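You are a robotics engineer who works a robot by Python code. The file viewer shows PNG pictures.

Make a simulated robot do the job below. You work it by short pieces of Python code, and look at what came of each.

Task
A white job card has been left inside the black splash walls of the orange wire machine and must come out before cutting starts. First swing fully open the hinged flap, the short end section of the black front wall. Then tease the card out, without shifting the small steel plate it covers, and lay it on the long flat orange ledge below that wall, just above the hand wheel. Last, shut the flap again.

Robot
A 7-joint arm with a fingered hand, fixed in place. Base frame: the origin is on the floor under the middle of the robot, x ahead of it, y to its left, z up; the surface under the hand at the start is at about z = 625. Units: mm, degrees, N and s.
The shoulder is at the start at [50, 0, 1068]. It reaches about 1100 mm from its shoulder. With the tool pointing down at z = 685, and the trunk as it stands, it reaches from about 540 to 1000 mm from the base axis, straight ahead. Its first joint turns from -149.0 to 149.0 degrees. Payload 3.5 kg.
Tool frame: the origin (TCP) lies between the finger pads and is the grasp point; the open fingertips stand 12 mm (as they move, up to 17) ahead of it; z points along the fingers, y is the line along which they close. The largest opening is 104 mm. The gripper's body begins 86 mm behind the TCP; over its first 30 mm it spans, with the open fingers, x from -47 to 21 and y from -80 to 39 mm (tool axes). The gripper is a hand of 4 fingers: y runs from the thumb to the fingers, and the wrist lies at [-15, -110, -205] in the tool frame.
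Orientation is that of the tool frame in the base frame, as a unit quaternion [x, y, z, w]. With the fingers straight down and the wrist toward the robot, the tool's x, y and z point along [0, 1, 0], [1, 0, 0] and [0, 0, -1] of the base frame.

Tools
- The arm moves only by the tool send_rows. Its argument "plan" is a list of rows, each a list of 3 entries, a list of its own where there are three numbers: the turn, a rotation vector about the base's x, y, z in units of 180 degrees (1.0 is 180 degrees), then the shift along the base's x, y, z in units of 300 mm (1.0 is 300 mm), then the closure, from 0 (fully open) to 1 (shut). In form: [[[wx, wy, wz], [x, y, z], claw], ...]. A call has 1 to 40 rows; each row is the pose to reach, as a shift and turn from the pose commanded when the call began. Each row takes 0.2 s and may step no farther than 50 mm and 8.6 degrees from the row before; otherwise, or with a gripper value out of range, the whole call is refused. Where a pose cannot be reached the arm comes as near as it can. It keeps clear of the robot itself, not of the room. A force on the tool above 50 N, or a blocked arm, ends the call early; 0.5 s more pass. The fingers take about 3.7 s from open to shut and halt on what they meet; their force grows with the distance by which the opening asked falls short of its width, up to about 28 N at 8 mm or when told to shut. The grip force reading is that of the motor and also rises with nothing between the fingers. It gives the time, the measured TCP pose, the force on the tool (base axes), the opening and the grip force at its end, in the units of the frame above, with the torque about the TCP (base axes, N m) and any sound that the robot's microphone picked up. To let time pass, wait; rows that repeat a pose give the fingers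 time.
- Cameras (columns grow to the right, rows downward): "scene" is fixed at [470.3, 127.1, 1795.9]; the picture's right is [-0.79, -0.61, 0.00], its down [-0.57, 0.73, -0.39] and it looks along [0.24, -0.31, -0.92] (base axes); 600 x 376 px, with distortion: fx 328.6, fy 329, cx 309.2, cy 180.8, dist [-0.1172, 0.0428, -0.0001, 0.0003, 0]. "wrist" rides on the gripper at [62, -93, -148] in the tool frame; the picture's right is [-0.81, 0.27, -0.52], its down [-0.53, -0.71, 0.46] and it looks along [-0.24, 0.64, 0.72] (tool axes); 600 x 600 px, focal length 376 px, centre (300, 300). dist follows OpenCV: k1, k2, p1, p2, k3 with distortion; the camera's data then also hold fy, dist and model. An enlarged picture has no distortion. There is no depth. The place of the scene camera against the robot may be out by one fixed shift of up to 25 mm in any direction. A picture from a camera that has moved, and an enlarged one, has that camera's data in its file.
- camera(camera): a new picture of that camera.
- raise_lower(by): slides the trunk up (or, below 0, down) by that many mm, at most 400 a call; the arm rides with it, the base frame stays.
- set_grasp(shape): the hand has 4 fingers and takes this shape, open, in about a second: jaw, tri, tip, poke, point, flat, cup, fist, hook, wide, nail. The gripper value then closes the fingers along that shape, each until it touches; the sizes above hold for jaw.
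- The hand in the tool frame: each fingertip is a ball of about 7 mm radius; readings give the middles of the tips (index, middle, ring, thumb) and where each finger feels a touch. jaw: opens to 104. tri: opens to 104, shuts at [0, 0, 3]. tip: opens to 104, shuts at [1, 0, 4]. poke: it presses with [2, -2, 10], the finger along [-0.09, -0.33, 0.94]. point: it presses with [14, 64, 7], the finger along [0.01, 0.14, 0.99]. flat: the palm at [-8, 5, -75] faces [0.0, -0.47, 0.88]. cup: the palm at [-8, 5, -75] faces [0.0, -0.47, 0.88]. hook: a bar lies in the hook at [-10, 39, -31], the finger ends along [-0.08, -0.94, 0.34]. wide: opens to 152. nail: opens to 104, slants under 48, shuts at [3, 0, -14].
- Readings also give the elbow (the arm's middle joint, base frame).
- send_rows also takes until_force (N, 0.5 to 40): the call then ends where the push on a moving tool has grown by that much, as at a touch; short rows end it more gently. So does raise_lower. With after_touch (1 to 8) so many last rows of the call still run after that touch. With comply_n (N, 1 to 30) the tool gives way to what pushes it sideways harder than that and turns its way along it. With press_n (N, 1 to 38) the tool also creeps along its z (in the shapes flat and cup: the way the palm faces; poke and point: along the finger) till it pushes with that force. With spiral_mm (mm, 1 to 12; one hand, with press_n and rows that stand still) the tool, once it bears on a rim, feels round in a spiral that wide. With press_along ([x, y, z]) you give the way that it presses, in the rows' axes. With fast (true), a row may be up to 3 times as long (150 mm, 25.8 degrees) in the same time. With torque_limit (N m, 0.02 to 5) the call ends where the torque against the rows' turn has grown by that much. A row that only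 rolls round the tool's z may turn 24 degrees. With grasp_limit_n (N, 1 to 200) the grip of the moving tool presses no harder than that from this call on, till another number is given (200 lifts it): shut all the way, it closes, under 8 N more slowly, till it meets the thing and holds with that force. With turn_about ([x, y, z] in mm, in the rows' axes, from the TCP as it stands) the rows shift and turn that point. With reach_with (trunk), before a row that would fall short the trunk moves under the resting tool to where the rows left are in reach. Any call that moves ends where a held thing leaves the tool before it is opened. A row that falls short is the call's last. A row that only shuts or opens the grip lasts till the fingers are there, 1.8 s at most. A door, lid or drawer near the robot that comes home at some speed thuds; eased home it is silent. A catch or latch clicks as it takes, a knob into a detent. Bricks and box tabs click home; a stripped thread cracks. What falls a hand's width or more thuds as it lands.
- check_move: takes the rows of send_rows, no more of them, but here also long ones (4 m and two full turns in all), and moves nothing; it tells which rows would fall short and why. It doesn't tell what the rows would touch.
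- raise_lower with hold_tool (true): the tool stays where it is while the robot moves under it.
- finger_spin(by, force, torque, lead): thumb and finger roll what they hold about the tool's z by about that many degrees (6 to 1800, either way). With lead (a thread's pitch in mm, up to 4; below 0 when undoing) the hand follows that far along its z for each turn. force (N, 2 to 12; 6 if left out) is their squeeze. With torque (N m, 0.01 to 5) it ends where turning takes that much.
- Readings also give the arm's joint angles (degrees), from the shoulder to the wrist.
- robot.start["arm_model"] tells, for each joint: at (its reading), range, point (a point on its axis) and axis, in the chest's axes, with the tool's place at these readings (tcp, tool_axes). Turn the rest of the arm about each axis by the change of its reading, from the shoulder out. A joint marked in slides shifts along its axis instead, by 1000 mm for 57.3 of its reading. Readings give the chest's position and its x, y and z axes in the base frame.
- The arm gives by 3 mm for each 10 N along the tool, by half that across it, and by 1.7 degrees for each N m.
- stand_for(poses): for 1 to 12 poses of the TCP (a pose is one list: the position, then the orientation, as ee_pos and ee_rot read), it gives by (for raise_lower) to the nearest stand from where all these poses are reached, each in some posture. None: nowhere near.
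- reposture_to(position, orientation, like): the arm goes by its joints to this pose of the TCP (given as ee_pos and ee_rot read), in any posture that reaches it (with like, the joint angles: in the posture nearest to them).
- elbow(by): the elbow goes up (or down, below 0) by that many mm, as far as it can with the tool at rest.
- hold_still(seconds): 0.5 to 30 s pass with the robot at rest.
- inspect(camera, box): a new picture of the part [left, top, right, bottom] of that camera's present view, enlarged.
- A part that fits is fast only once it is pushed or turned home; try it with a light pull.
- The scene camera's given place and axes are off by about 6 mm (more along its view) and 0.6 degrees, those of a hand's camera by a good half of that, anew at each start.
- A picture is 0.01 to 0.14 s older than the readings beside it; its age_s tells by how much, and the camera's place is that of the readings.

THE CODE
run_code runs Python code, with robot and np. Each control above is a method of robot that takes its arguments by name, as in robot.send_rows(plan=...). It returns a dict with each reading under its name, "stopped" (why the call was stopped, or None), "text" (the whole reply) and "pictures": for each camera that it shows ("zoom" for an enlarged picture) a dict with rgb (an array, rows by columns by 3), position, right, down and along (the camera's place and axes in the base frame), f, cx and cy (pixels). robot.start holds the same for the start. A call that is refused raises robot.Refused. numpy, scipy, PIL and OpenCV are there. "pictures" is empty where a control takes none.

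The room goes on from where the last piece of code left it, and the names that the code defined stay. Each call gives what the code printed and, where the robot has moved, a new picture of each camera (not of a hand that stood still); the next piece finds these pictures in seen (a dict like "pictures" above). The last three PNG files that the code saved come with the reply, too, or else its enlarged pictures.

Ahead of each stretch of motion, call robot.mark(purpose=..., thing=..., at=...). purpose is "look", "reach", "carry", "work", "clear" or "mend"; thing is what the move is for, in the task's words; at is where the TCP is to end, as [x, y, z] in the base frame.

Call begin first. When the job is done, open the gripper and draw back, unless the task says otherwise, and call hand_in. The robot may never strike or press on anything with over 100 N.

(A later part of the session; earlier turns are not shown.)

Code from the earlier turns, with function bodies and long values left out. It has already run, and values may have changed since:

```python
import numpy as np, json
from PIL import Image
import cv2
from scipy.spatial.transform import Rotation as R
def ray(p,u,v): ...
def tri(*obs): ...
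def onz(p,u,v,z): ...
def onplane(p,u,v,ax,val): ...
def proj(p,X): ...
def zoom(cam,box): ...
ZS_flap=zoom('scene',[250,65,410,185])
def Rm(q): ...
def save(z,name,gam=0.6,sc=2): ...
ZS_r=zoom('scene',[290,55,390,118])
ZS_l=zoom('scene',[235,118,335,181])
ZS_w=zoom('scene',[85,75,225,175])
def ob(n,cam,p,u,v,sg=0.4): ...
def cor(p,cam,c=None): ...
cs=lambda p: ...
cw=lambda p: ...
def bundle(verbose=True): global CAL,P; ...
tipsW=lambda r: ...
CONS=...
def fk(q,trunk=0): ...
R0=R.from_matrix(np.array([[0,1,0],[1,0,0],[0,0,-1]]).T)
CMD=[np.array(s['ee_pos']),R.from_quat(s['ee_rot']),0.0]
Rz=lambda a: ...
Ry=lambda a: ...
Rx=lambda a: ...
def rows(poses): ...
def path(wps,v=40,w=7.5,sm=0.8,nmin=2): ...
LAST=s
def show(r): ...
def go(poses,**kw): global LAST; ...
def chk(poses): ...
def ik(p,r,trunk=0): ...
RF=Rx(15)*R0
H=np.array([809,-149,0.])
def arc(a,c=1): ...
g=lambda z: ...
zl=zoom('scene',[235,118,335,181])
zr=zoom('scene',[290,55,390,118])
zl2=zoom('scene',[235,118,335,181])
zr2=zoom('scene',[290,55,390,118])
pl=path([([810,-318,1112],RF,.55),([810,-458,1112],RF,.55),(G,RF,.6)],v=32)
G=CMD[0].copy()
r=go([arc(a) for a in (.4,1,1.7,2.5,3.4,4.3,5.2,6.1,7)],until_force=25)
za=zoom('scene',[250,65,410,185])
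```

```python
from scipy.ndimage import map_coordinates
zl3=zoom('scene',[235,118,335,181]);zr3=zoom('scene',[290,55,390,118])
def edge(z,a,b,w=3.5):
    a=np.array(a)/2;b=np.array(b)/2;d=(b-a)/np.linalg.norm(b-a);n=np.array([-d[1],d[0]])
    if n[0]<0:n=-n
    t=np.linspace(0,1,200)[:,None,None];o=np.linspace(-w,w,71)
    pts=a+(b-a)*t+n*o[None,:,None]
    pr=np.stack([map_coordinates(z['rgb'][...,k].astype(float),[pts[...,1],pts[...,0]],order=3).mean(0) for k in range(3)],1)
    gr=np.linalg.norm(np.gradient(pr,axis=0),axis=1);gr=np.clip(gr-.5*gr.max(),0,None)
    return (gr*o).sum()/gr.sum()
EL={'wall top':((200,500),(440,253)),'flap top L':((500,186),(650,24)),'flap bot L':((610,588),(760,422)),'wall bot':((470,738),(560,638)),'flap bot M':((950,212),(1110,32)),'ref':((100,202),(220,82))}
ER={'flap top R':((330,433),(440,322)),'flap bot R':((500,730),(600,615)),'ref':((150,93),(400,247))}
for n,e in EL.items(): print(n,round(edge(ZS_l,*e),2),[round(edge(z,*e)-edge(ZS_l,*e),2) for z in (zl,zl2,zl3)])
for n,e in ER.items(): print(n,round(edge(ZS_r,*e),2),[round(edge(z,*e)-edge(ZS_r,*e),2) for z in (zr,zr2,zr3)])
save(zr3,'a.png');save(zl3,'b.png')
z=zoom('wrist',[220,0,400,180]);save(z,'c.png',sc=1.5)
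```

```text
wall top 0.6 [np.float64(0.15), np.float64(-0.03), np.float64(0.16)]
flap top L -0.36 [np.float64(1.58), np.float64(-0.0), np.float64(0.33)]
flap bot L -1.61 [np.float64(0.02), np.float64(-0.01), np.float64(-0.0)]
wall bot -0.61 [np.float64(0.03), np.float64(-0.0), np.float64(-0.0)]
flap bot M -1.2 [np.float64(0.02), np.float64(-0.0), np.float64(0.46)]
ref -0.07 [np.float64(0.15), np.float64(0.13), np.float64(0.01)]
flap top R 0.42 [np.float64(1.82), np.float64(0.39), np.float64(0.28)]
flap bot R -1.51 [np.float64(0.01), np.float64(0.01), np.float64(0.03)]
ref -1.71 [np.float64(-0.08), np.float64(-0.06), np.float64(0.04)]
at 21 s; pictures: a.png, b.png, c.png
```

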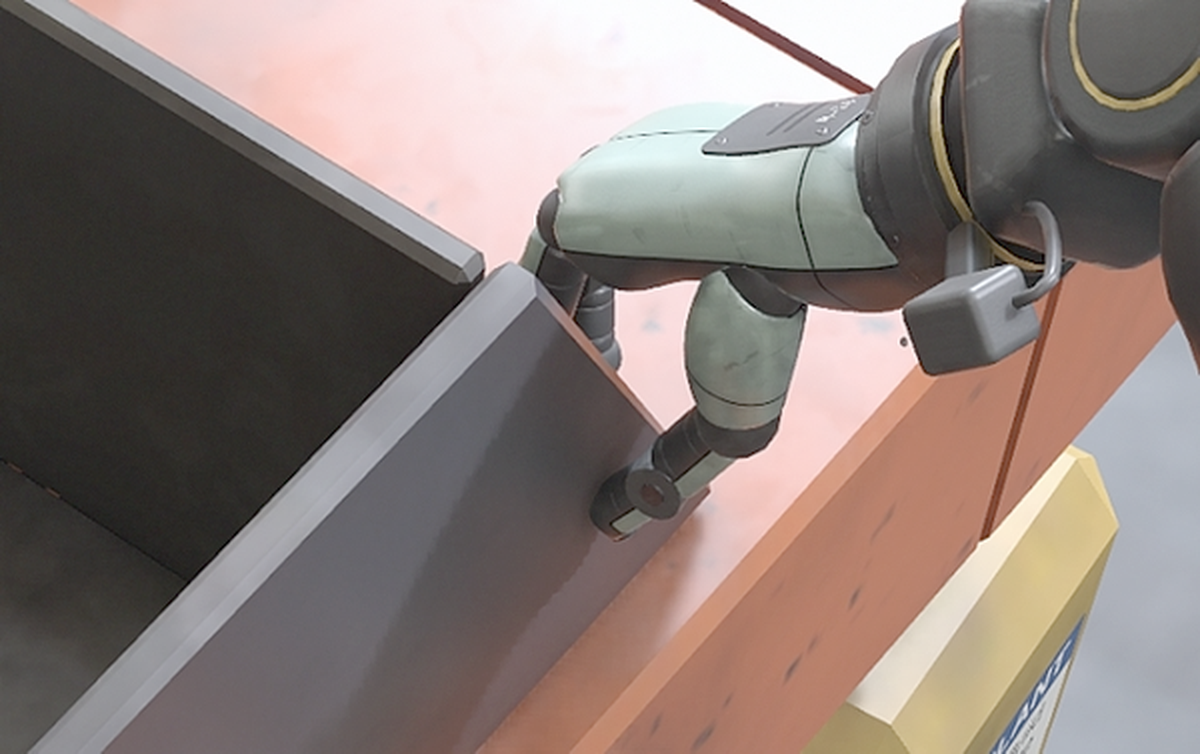

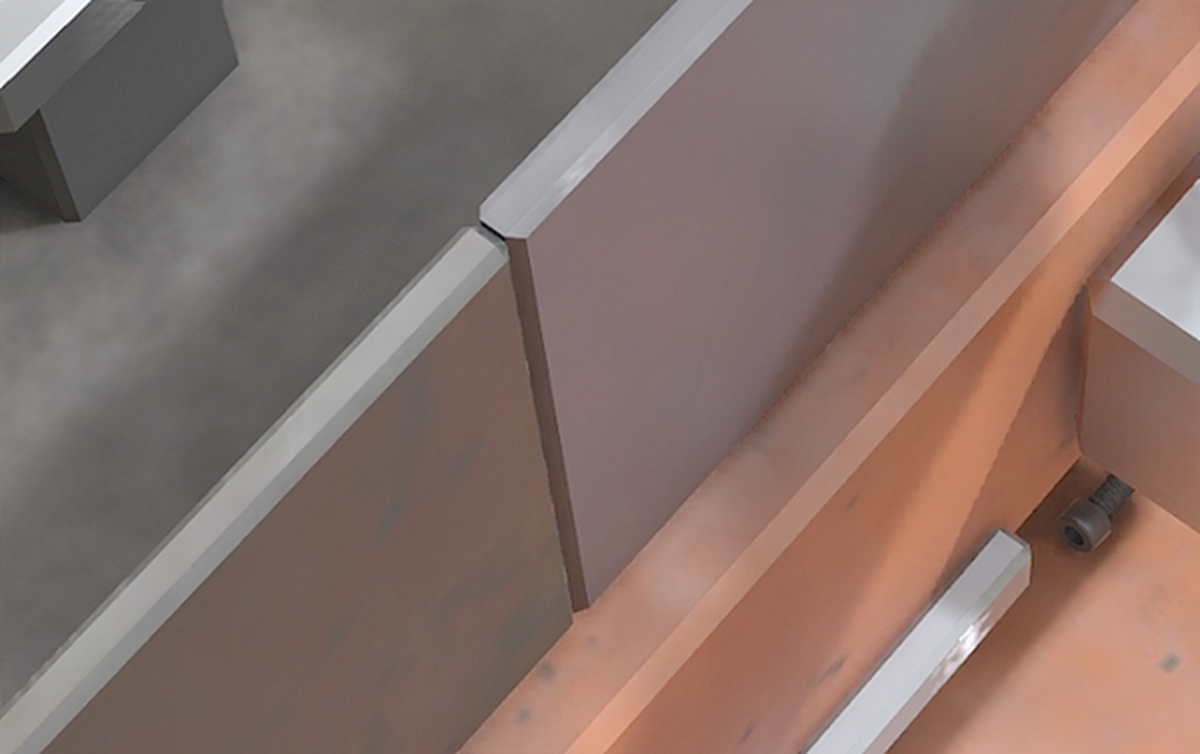

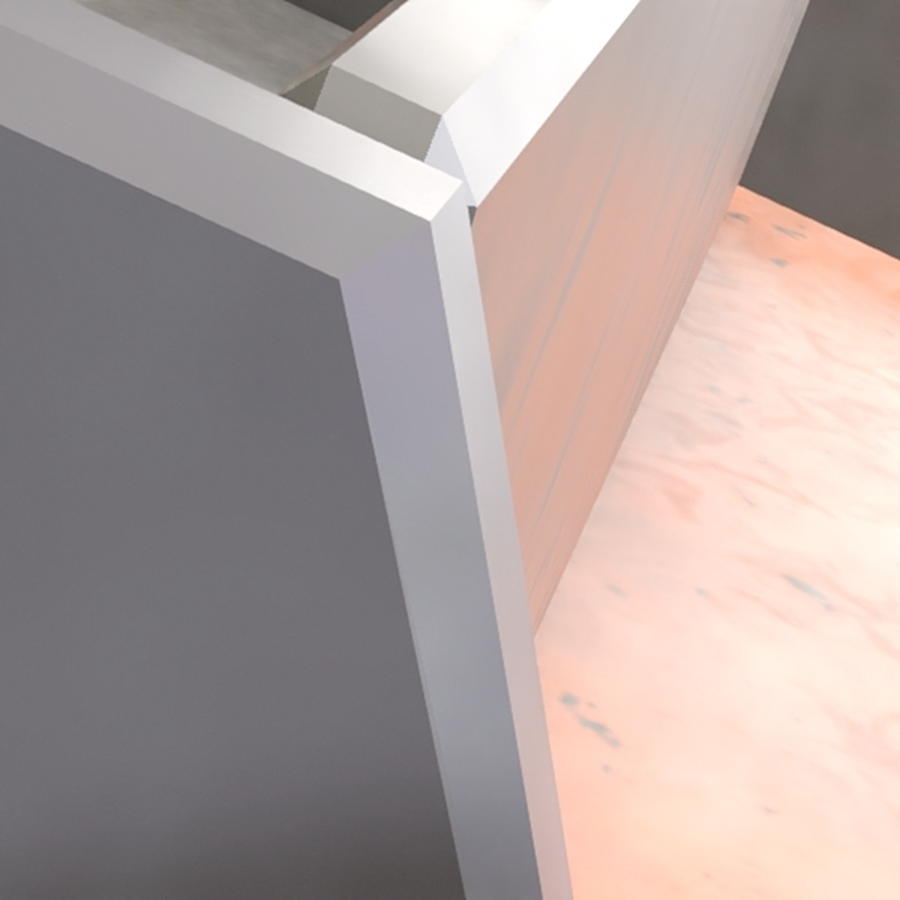

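```python
import os,glob
fs=sorted(glob.glob('*zoom*.png'));print(fs)
cand=[]
for f in fs:
    a=np.array(Image.open(f).convert('RGB'))
    if a.shape==ZS_l['rgb'].shape and np.abs(a.astype(float)-ZS_l['rgb']).mean()<14: cand.append((f,{'rgb':a}))
print([c[0] for c in cand])
tiles=[cv2.resize(g(c[1])[85:155,215:295],None,fx=5,fy=5,interpolation=cv2.INTER_CUBIC) for c in cand]
while len(tiles)%3: tiles.append(tiles[0]*0)
Image.fromarray(np.vstack([np.hstack(tiles[i:i+3]) for i in range(0,len(tiles),3)])).save('a.png')
```

```text
[]
[]
Traceback (most recent call last):
  File "code23", line 11, in <module>
    Image.fromarray(np.vstack([np.hstack(tiles[i:i+3]) for i in range(0,len(tiles),3)])).save('a.png')
                    ~~~~~~~~~^^^^^^^^^^^^^^^^^^^^^^^^^^^^^^^^^^^^^^^^^^^^^^^^^^^^^^^^^^
ValueError: need at least one array to concatenate
at 21 s; pictures: none, as the robot has not moved
```

```python
robot.mark(purpose='work',thing='hinged flap',at=[811,-447,949])
r=go([(np.array([808.5,-442.5,939.4]),Rz(-1)*RF,1),(np.array([811,-442.5,939.4]),RF,1)])
b=CMD[0].copy();d=np.array([0,-.42,.9])
r=go([(b+d*t,RF,1) for t in (2,4,6,8,10,12)],until_force=18)
zl4=zoom('scene',[235,118,335,181]);zr4=zoom('scene',[290,55,390,118])
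for n,e in EL.items(): print(n,round(edge(zl4,*e)-edge(ZS_l,*e),2))
for n,e in ER.items(): print(n,round(edge(zr4,*e)-edge(ZS_r,*e),2))
save(zr4,'a.png')
```

```text
t: 21.7
ee_pos: [808.4, -443.4, 939.2]
ee_rot: [0.703, 0.699, 0.092, -0.096]
wrist_force: [-1.8, -1.1, -2.4]
moment: [-0.02, 0.0, -0.03]
grip_width: 9.7
finger_force: 19.9
shape: jaw
fingertips: [[5.8, 15.0, 5.7], [-10.9, 15.4, 5.1], [-27.3, 15.8, 0.2], [0.6, -6.5, 1.4]]
touch: [[5.9, 9.8, 4.9], [-11.4, 9.5, 4.7], [-26.7, 10.5, 0.1], [-0.2, -2.9, 1.1]]
joint angles: [38.2, 94.7, 12.7, 11.8, 33.7, -73.8, -36.4]
elbow: [617.9, -450.3, 1127.8]
joints allow a turn about the tool's z of: [100.0, -20.0]
trunk travel left (down, up): [-553.0, 157.0]
chest position: [0.3, 0.0, 1067.9]
chest axes: [[1.0, -0.0002, 0.0001], [0.0002, 1.0, 0.0006], [-0.0001, -0.0006, 1.0]]
t: 23.4
ee_pos: [808.8, -445.2, 944.5]
ee_rot: [0.703, 0.699, 0.091, -0.096]
wrist_force: [-2.4, 5.1, -15.5]
moment: [0.02, 0.0, 0.01]
grip_width: 7.6
finger_force: 20.1
shape: jaw
fingertips: [[6.9, 14.3, 5.3], [-10.9, 15.4, 5.1], [-27.2, 16.3, 0.8], [0.1, -7.3, 1.3]]
touch: [[6.7, 10.1, 5.0], [-10.4, 10.2, 5.0], [-26.6, 10.1, 0.6], [0.1, -3.0, 0.1]]
joint angles: [38.3, 95.1, 12.7, 11.9, 33.6, -74.4, -36.2]
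elbow: [620.5, -449.5, 1133.3]
joints allow a turn about the tool's z of: [100.0, -20.0]
trunk travel left (down, up): [-553.0, 157.0]
chest position: [1.6, -0.5, 1067.4]
chest axes: [[1.0, 0.0001, -0.001], [-0.0001, 1.0, 0.0007], [0.001, -0.0007, 1.0]]
wall top 0.18
flap top L 0.25
flap bot L 0.1
wall bot -0.0
flap bot M 0.25
ref 0.01
flap top R 0.2
flap bot R 0.04
ref 0.05
at 23 s; pictures: scene, wrist, a.png
```

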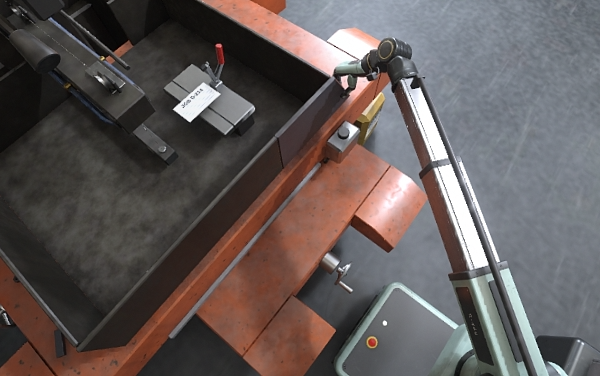

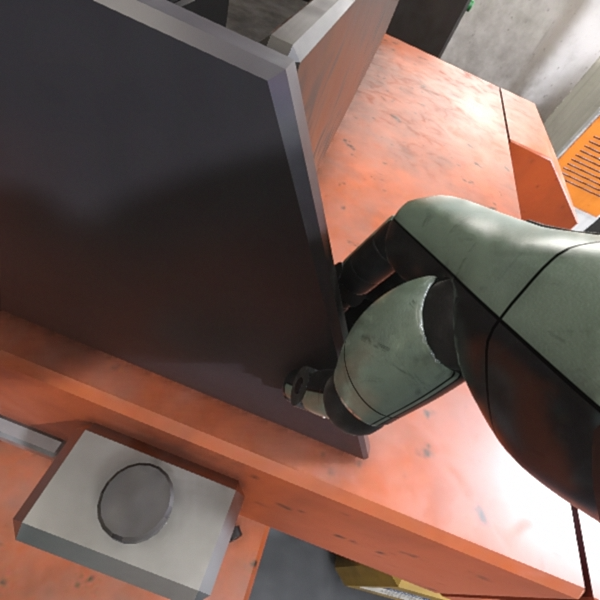

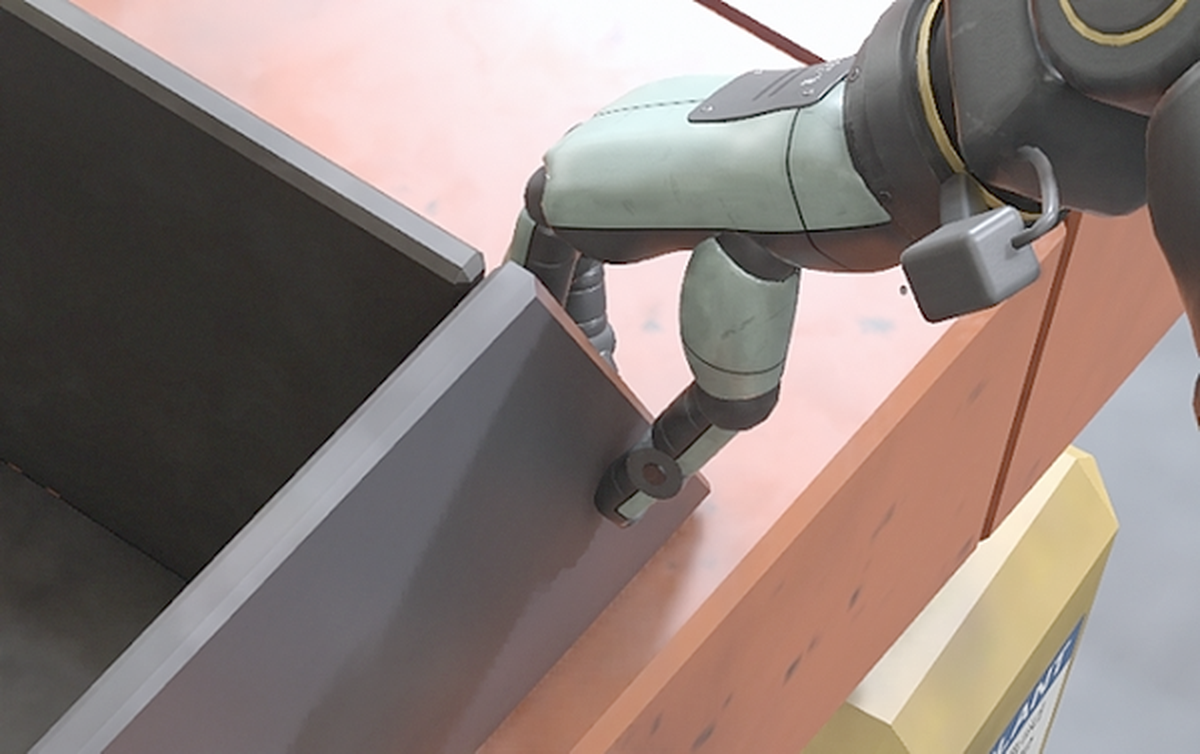

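```python
HF=np.array([807,0,880.])
def fold(a,c=1,lag=0): 
    h=HF.copy();h[1]=G[1]
    return (h+Ry(-a).apply(G-h),Ry(-a+lag)*RG,c)
G=np.array([810,-300,1047.])
for lean in (0,15):
    RG=Rx(lean)*R0
    for a in range(0,121,15): print(lean,a,ik(*fold(a)[:2]))
    chk([([810,-458,1112],RF,.5),([810,-300,1112],RG,.5)]+[fold(a) for a in range(0,121,10)])
for tilt in (15,20,25): print(tilt,ik([1070,-55,1003],Ry(tilt-90)*R0))
for tilt in (45,55): print(tilt,ik([620,0,650],Ry(tilt-90)*R0))
```

```text
0 0 {'W': array([ 700., -315., 1252.]), 'L': 746, 'el': 14, 'j5': 16, 'j6': -71, 'j7': -27}
0 15 {'W': array([ 607., -315., 1212.]), 'L': 656, 'el': 13, 'j5': 27, 'j6': -58, 'j7': -35}
0 30 {'W': array([ 528., -315., 1149.]), 'L': 579, 'el': 8, 'j5': 46, 'j6': -45, 'j7': -50}
0 45 {'W': array([ 468., -315., 1067.]), 'L': 524, 'el': 0, 'j5': 77, 'j6': -38, 'j7': -80}
0 60 {'W': array([ 431., -315.,  973.]), 'L': 504, 'el': -11, 'j5': 113, 'j6': -43, 'j7': -114}
0 75 {'W': array([ 420., -315.,  873.]), 'L': 524, 'el': -22, 'j5': 136, 'j6': -59, 'j7': -135}
0 90 {'W': array([ 435., -315.,  773.]), 'L': 579, 'el': -31, 'j5': 149, 'j6': -77, 'j7': -146}
0 105 {'W': array([ 475., -315.,  680.]), 'L': 657, 'el': -36, 'j5': 159, 'j6': -94, 'j7': -151}
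0 120 {'W': array([ 538., -315.,  601.]), 'L': 746, 'el': -39, 'j5': 167, 'j6': -109, 'j7': -154}
would fall short: row 12, 13, 14, 15 (row 12: the arm would meet the robot's body; short by 13.0 mm and 4.0 degrees; the last pose is in reach with the trunk moved by -150.0 mm; with reach_with the robot looks for a place from which the rows are in reach)
fingertips at the last pose, as now bent (base frame): [[655.0, -293.0, 815.0], [655.0, -311.0, 816.0], [651.0, -327.0, 815.0], [663.0, -300.0, 794.0]]
15 0 {'W': array([ 700., -367., 1241.]), 'L': 767, 'el': 13, 'j5': 29, 'j6': -76, 'j7': -25}
15 15 {'W': array([ 610., -367., 1201.]), 'L': 683, 'el': 11, 'j5': 41, 'j6': -66, 'j7': -35}
15 30 {'W': array([ 533., -367., 1139.]), 'L': 612, 'el': 7, 'j5': 59, 'j6': -57, 'j7': -52}
15 45 {'W': array([ 476., -367., 1060.]), 'L': 563, 'el': -1, 'j5': 82, 'j6': -53, 'j7': -75}
15 60 {'W': array([ 440., -367.,  968.]), 'L': 546, 'el': -11, 'j5': 106, 'j6': -58, 'j7': -100}
15 75 {'W': array([ 430., -367.,  870.]), 'L': 565, 'el': -21, 'j5': 125, 'j6': -70, 'j7': -119}
15 90 {'W': array([ 446., -367.,  773.]), 'L': 616, 'el': -29, 'j5': 137, 'j6': -85, 'j7': -132}
15 105 {'W': array([ 486., -367.,  683.]), 'L': 689, 'el': -34, 'j5': 147, 'j6': -100, 'j7': -140}
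15 120 {'W': array([ 548., -367.,  606.]), 'L': 773, 'el': -37, 'j5': 155, 'j6': -114, 'j7': -145}
would fall short: row 13, 14, 15 (row 13: the arm would meet the robot's body; short by 31.0 mm and 11.0 degrees; the last pose is in reach with the trunk moved by -150.0 mm; with reach_with the robot looks for a place from which the rows are in reach)
fingertips at the last pose, as now bent (base frame): [[654.0, -292.0, 814.0], [657.0, -310.0, 817.0], [657.0, -326.0, 818.0], [663.0, -300.0, 794.0]]
15 {'W': array([843., -70., 950.]), 'L': 806, 'el': -8, 'j5': 171, 'j6': -31, 'j7': -170}
20 {'W': array([839., -70., 970.]), 'L': 799, 'el': -7, 'j5': 168, 'j6': -25, 'j7': -168}
25 {'W': array([837., -70., 990.]), 'L': 795, 'el': -6, 'j5': 164, 'j6': -18, 'j7': -164}
45 {'W': array([397., -15., 717.]), 'L': 494, 'el': -45, 'j5': 176, 'j6': -37, 'j7': -177}
55 {'W': array([412., -15., 755.]), 'L': 479, 'el': -41, 'j5': 174, 'j6': -23, 'j7': -176}
at 23 s; pictures: scene, wrist
```

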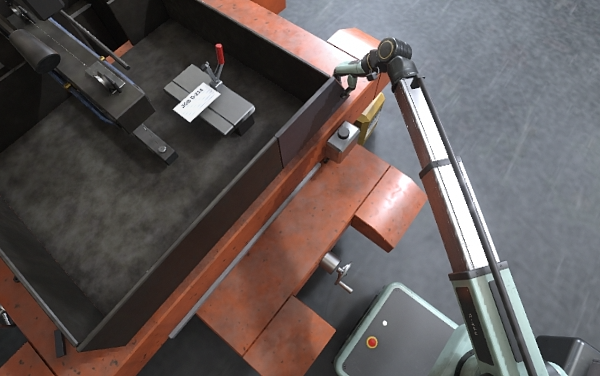

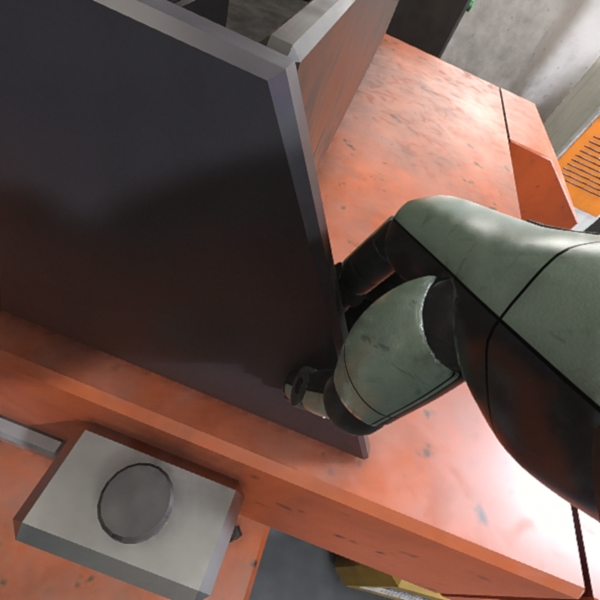

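```python
RG=RF;G=np.array([811,-300,1047.])
robot.mark(purpose='reach',thing='hinged flap',at=G.tolist())
p=np.array([811,-446,946.])
r=go([(p,RF,.8),(p,RF,.55)])
CMD[0]=np.array(r['ee_pos']);CMD[1]=R.from_quat(r['ee_rot'])
r=go(path([([810,-458,1112],RF,.55),([810,-305,1112],RF,.55),(G,RF,.62)],v=32)+[(G,RF,1)])
```

```text
t: 25.2
ee_pos: [808.3, -446.7, 947.9]
ee_rot: [0.703, 0.699, 0.092, -0.095]
wrist_force: [0.1, -0.2, 1.0]
moment: [-0.01, 0.01, -0.04]
grip_width: 47.6
finger_force: 0.1
shape: jaw
fingertips: [[6.6, 31.1, 4.5], [-10.5, 31.0, 3.6], [-27.8, 32.7, -0.2], [0.2, -31.3, 2.5]]
joint angles: [38.4, 95.2, 12.7, 11.9, 33.6, -74.3, -36.2]
elbow: [622.3, -453.4, 1132.4]
joints allow a turn about the tool's z of: [100.0, -20.0]
trunk travel left (down, up): [-553.0, 157.0]
chest position: [-1.3, -0.9, 1068.1]
chest axes: [[1.0, 0.0, 0.0002], [0.0, 1.0, 0.0004], [-0.0002, -0.0004, 1.0]]
t: 30.7
ee_pos: [810.7, -298.9, 1046.7]
ee_rot: [0.7, 0.703, 0.092, -0.089]
wrist_force: [1.4, 0.6, 0.2]
moment: [0.03, -0.05, 0.09]
grip_width: 8.7
finger_force: 19.9
shape: jaw
fingertips: [[5.9, 11.0, 4.0], [-11.0, 12.1, 4.2], [-27.2, 11.6, -0.4], [-0.1, -11.1, 2.8]]
touch: [[4.7, 7.3, 3.4], [-11.9, 7.1, 4.0], [-27.6, 7.2, 0.6], [-0.1, -5.7, 3.2]]
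joint angles: [29.4, 103.1, 10.9, 10.1, 29.3, -76.2, -24.9]
elbow: [613.3, -318.6, 1221.9]
joints allow a turn about the tool's z of: [120.0, -40.0]
trunk travel left (down, up): [-553.0, 157.0]
chest position: [-1.1, -0.6, 1068.1]
chest axes: [[1.0, 0.0, 0.0], [0.0, 1.0, 0.0001], [0.0, -0.0001, 1.0]]
at 31 s; pictures: scene, wrist
```

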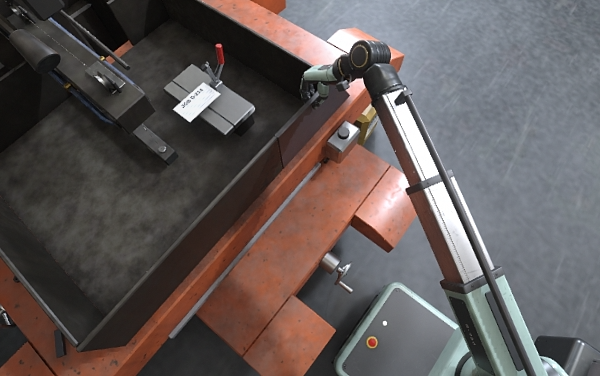

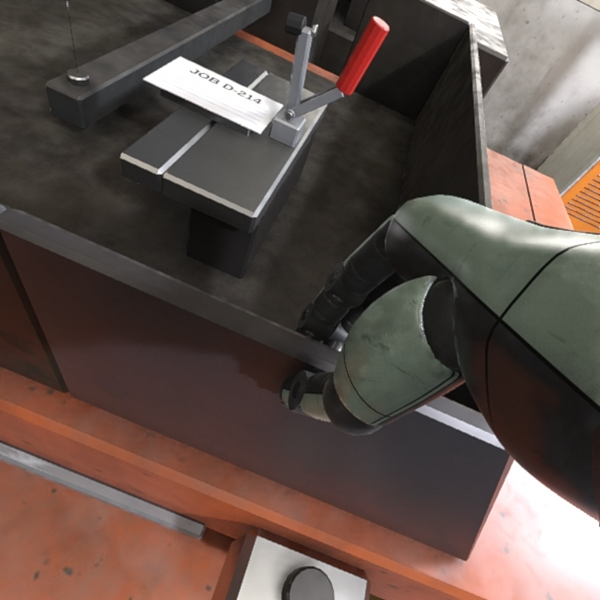

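```python
W4=seen['wrist'];W4c=zoom('wrist',[115,25,315,225])
G=CMD[0].copy()
robot.mark(purpose='work',thing='hinged flap',at=fold(90)[0].tolist())
r=go([fold(a) for a in (1.5,3,6,9,12,15,18,21,24,27,30)],until_force=34)
za=zoom('scene',[250,65,410,185]);save(za,'a.png')
```

```text
t: 34.9
ee_pos: [727.4, -298.8, 1029.4]
ee_rot: [0.652, 0.702, 0.271, 0.098]
wrist_force: [3.1, -0.2, 5.7]
moment: [-0.05, -0.11, 0.03]
grip_width: 9.2
finger_force: 20.0
shape: jaw
fingertips: [[5.8, 14.4, 4.5], [-11.5, 15.8, 5.0], [-27.2, 15.9, -0.2], [0.7, -7.3, 1.5]]
touch: [[5.6, 11.2, 4.5], [-10.6, 11.0, 4.8], [-27.1, 11.0, 0.2], [0.1, -2.6, 3.1]]
joint angles: [37.1, 96.9, 6.4, 5.7, 58.7, -56.2, -52.1]
elbow: [457.8, -304.2, 1126.8]
joints allow a turn about the tool's z of: [170.0, -110.0]
trunk travel left (down, up): [-553.0, 157.0]
chest position: [-1.7, -0.5, 1068.1]
chest axes: [[1.0, 0.0, 0.0005], [0.0, 1.0, 0.0], [-0.0005, 0.0, 1.0]]
at 35 s; pictures: scene, wrist, a.png
```

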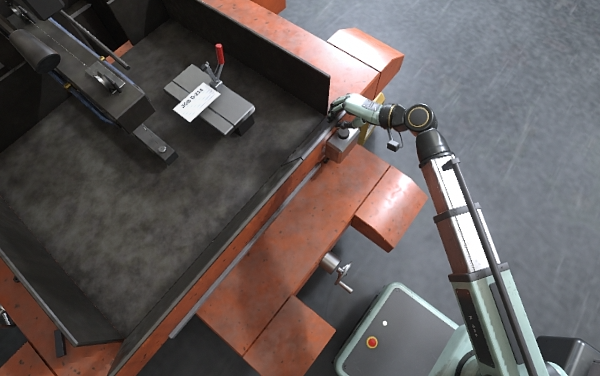

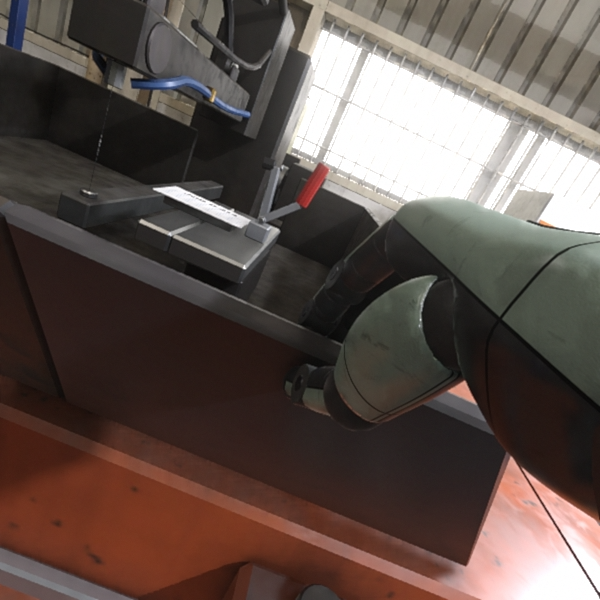

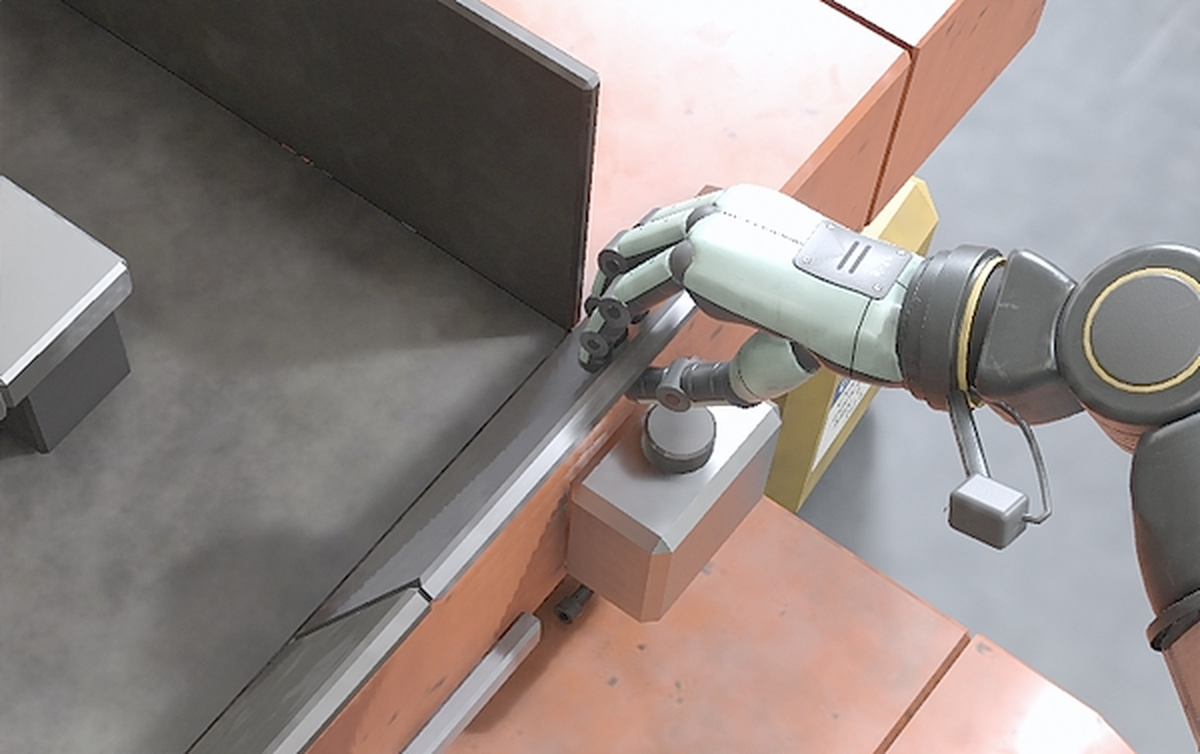

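```python
W5=seen['wrist'];W5c=zoom('wrist',[130,140,290,300]);W5h=zoom('wrist',[40,0,270,230])
HF=np.array([804,0,880.])
lagf=lambda a:max(0,(a-45)*.2)
pl=[fold(a,1,lagf(a)) for a in np.arange(33.3,101,3.33)]
chk(pl)
r=go(pl,until_force=16)
za=zoom('scene',[250,65,450,225]);save(za,'a.png');save(W5c,'b.png',sc=1.5)
```

```text
would fall short: row 20, 21 (row 20: the arm would meet the robot's body; short by 8.0 mm and 2.0 degrees; the last pose is in reach with the trunk moved by -50.0 mm; with reach_with the robot looks for a place from which the rows are in reach)
fingertips at the last pose, as now bent (base frame): [[642.0, -292.0, 873.0], [646.0, -309.0, 873.0], [645.0, -326.0, 874.0], [639.0, -299.0, 851.0]]
t: 43.8
ee_pos: [633.2, -298.8, 882.3]
ee_rot: [0.454, 0.577, 0.54, 0.411]
wrist_force: [-2.5, 0.1, 5.4]
moment: [-0.07, -0.23, -0.01]
grip_width: 8.0
finger_force: 20.0
shape: jaw
fingertips: [[7.2, 15.6, 4.8], [-11.5, 17.3, 5.9], [-28.2, 17.4, 0.4], [0.8, -5.3, 0.7]]
touch: [[7.2, 11.9, 4.8], [-12.4, 12.0, 5.8], [-28.8, 12.0, 0.8], [1.0, -0.4, 1.4]]
joint angles: [43.9, 62.1, 6.0, 5.3, 133.7, -81.6, -129.8]
elbow: [366.1, -307.8, 834.2]
out of reach, approached as far as the arm can: row 20 (row 20: the arm would meet the robot's body; short by 8.0 mm and 2.0 degrees)
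joints allow a turn about the tool's z of: [0.0, -60.0]
trunk travel left (down, up): [-554.0, 156.0]
chest position: [-1.3, 0.7, 1067.2]
chest axes: [[1.0, 0.0001, 0.0012], [-0.0001, 1.0, -0.0001], [-0.0012, 0.0001, 1.0]]
stopped in row 21: the force on the tool changed by as much as was asked; the commanded pose now lies on the row's line, as far along as the tool got
at 44 s; pictures: scene, wrist, a.png, b.png
```

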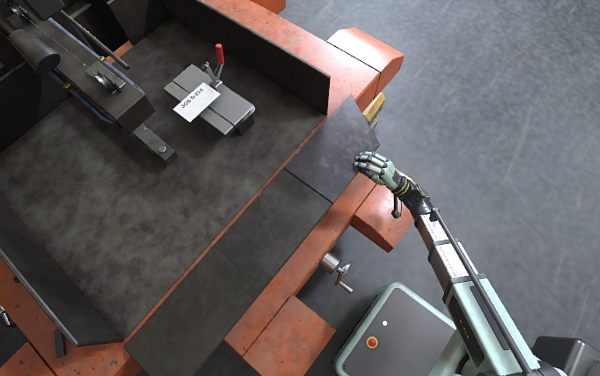

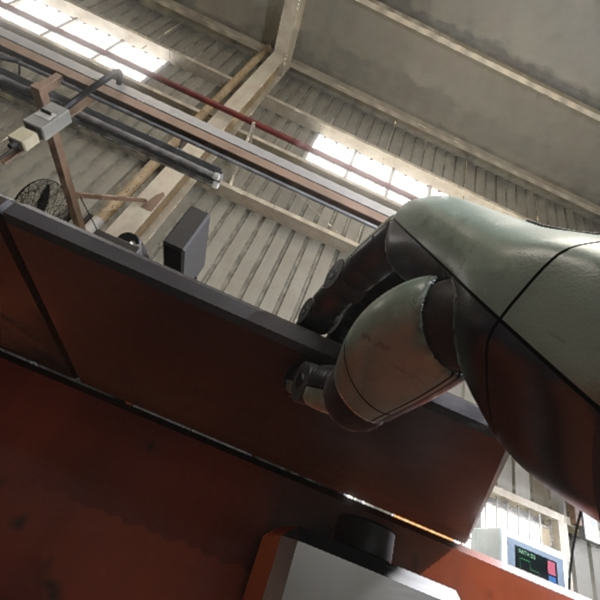

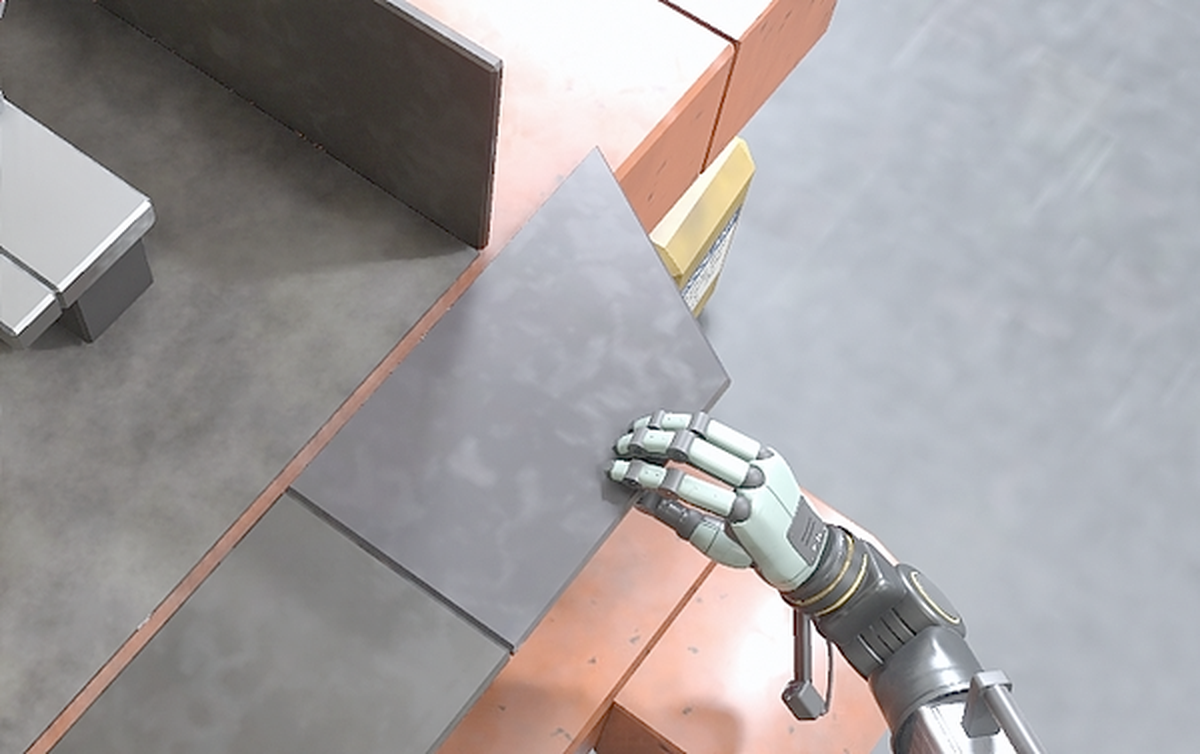

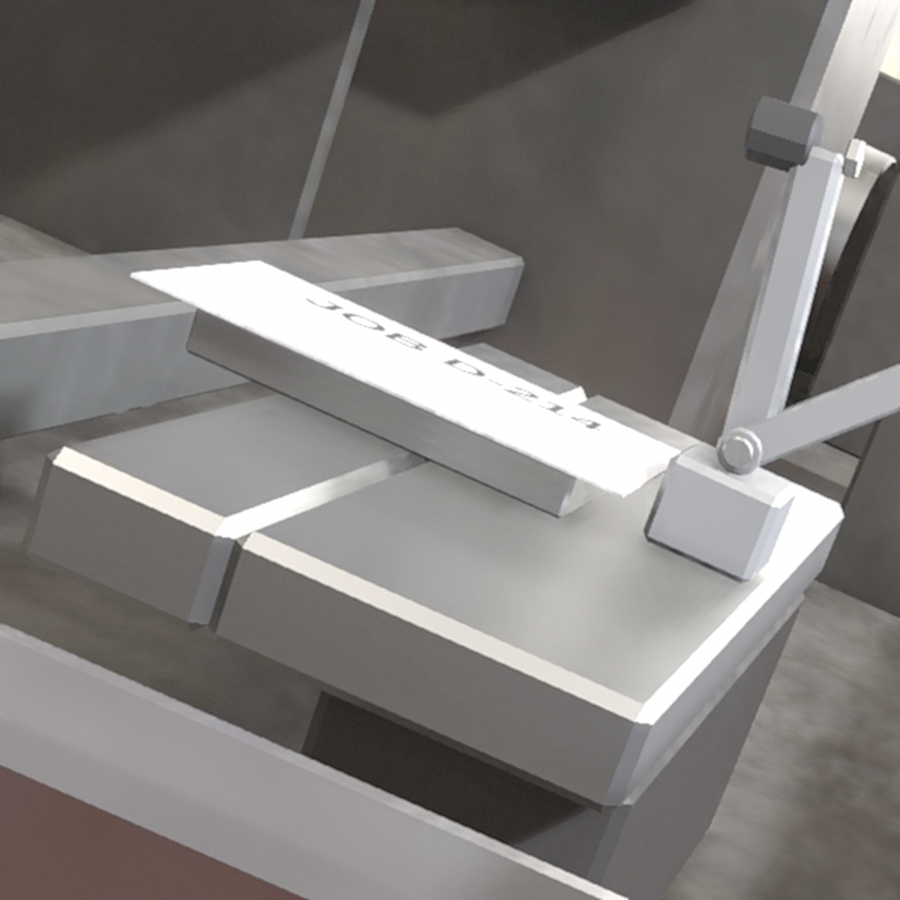

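```python
ZOPEN=za
for z in (885,890,895): print(z,onz(cs(za),288/2,487/2,z),onz(cs(za),512/2,645/2,z),onz(cs(za),598/2,148/2,z),onz(cs(za),728/2,380/2,z))
for n,(u,v) in dict(A=(260,261),C=(622,496),D=(131,274),tabFS=(579,387),tabNS=(225,518),pivot=(739,453),plL=(187,349),plR=(560,516)).items(): ob(n,'w',W5c,u/1.5,v/1.5)
CONS.append(lambda P:(np.array([P['plL'][2],P['plR'][2]])-P['tabNS'][2]-.5)/.5)
bundle()
save(W5h,'a.png',sc=2);save(W4c,'b.png',sc=2)
for z in (1100,1150,1200,1250): print(z,2*proj(cw(W5h),[*P['guide'][:2],z]))
for z in (1150,1200,1250,1300): 
    X=onz(cs(ZS_w),622/2,283/2,z);print(X,2*proj(cw(W5h),X))
```

```text
885 [ 803.1 -152.4  885. ] [ 619.1 -155.7  885. ] [ 801.7 -506.3  885. ] [ 617.9 -402.1  885. ]
890 [ 801.2 -150.9  890. ] [ 618.3 -154.1  890. ] [ 799.9 -502.7  890. ] [ 617.1 -399.1  890. ]
895 [ 799.4 -149.3  895. ] [ 617.5 -152.5  895. ] [ 798.  -499.2  895. ] [ 616.3 -396.2  895. ]
cal [-4.99  3.63  3.42 -0.12 -0.57 -0.4  -2.48  0.01  2.78  0.09 -0.55 -0.14] cost 18.4
A [1146.9  -56.3 1000.3] [1.2 1.2 0.8]
B [1146.  -183.2 1000.3] [1.3 1.  0.9]
C [1070.8 -183.5 1000.1] [1.  0.9 0.9]
D [1070.5  -56.7 1000.4] [1.  1.2 0.9]
flapBL [ 805.6 -150.8  877.5] [1.2 1.2 1.8]
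flapBR [ 806.2 -501.9  877.3] [1.  1.4 1.8]
flapTL [ 805.3 -151.7 1063.9] [0.9 1.  1.1]
flapTR [ 806.9 -395.8 1060.1] [3.3 4.  7. ]
guide [1108.3   47.5  950.5] [1.6 1.5 1.5]
i0 [ 581. -287. 1237.] [0.9 0.8 1. ]
knob [ 746.  -386.6  847. ] [1.1 1.3 2.4]
led1 [ 571.7 -503.4  621.5] [1.7 3.1 6.7]
led2 [ 569.4 -250.   621.7] [1.7 2.  6.7]
led3 [ 384.4 -246.9  582.5] [1.5 2.  7.7]
m0 [ 581.8 -304.3 1236.2] [1.  0.8 1. ]
pivot [1098.5 -201.6 1015.7] [1.3 0.9 1. ]
plL [1079.8  -70.7  986.7] [1.2 1.2 0.9]
plR [1079.6 -169.4  986.7] [1.2 1.  0.9]
r0 [ 581.4 -320.6 1240.4] [1.  0.9 1. ]
t0 [ 463.6 -294.1 1236.9] [0.8 0.9 1.1]
tabFL [1245.9  -94.   985.2] [2.1 1.2 1.4]
tabFS [1243.5 -128.4  986.2] [1.4 1.1 0.9]
tabNS [ 972.5 -129.6  986.2] [0.8 1.  0.8]
wallBR [ 804.9 -144.2  880.2] [0.9 1.1 1.6]
wallTR [ 805.5 -145.4 1062.7] [0.8 1.  1.1]
big []
1100 [382.06854948 431.45231201]
1150 [428.96902058 218.2511067 ]
1200 [479.22548336 -10.20584022]
1250 [ 533.21151355 -255.61673769]
[1051.2    8.1 1150. ] [455.6798072  211.92641264]
[1006.1   17.7 1200. ] [ 346.07885486 -175.89914055]
[ 961.1   27.4 1250. ] [ 194.31582491 -712.08416191]
[ 916.   37. 1300.] [  -29.05165375 -1502.27821038]
at 44 s; pictures: a.png, b.png
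```

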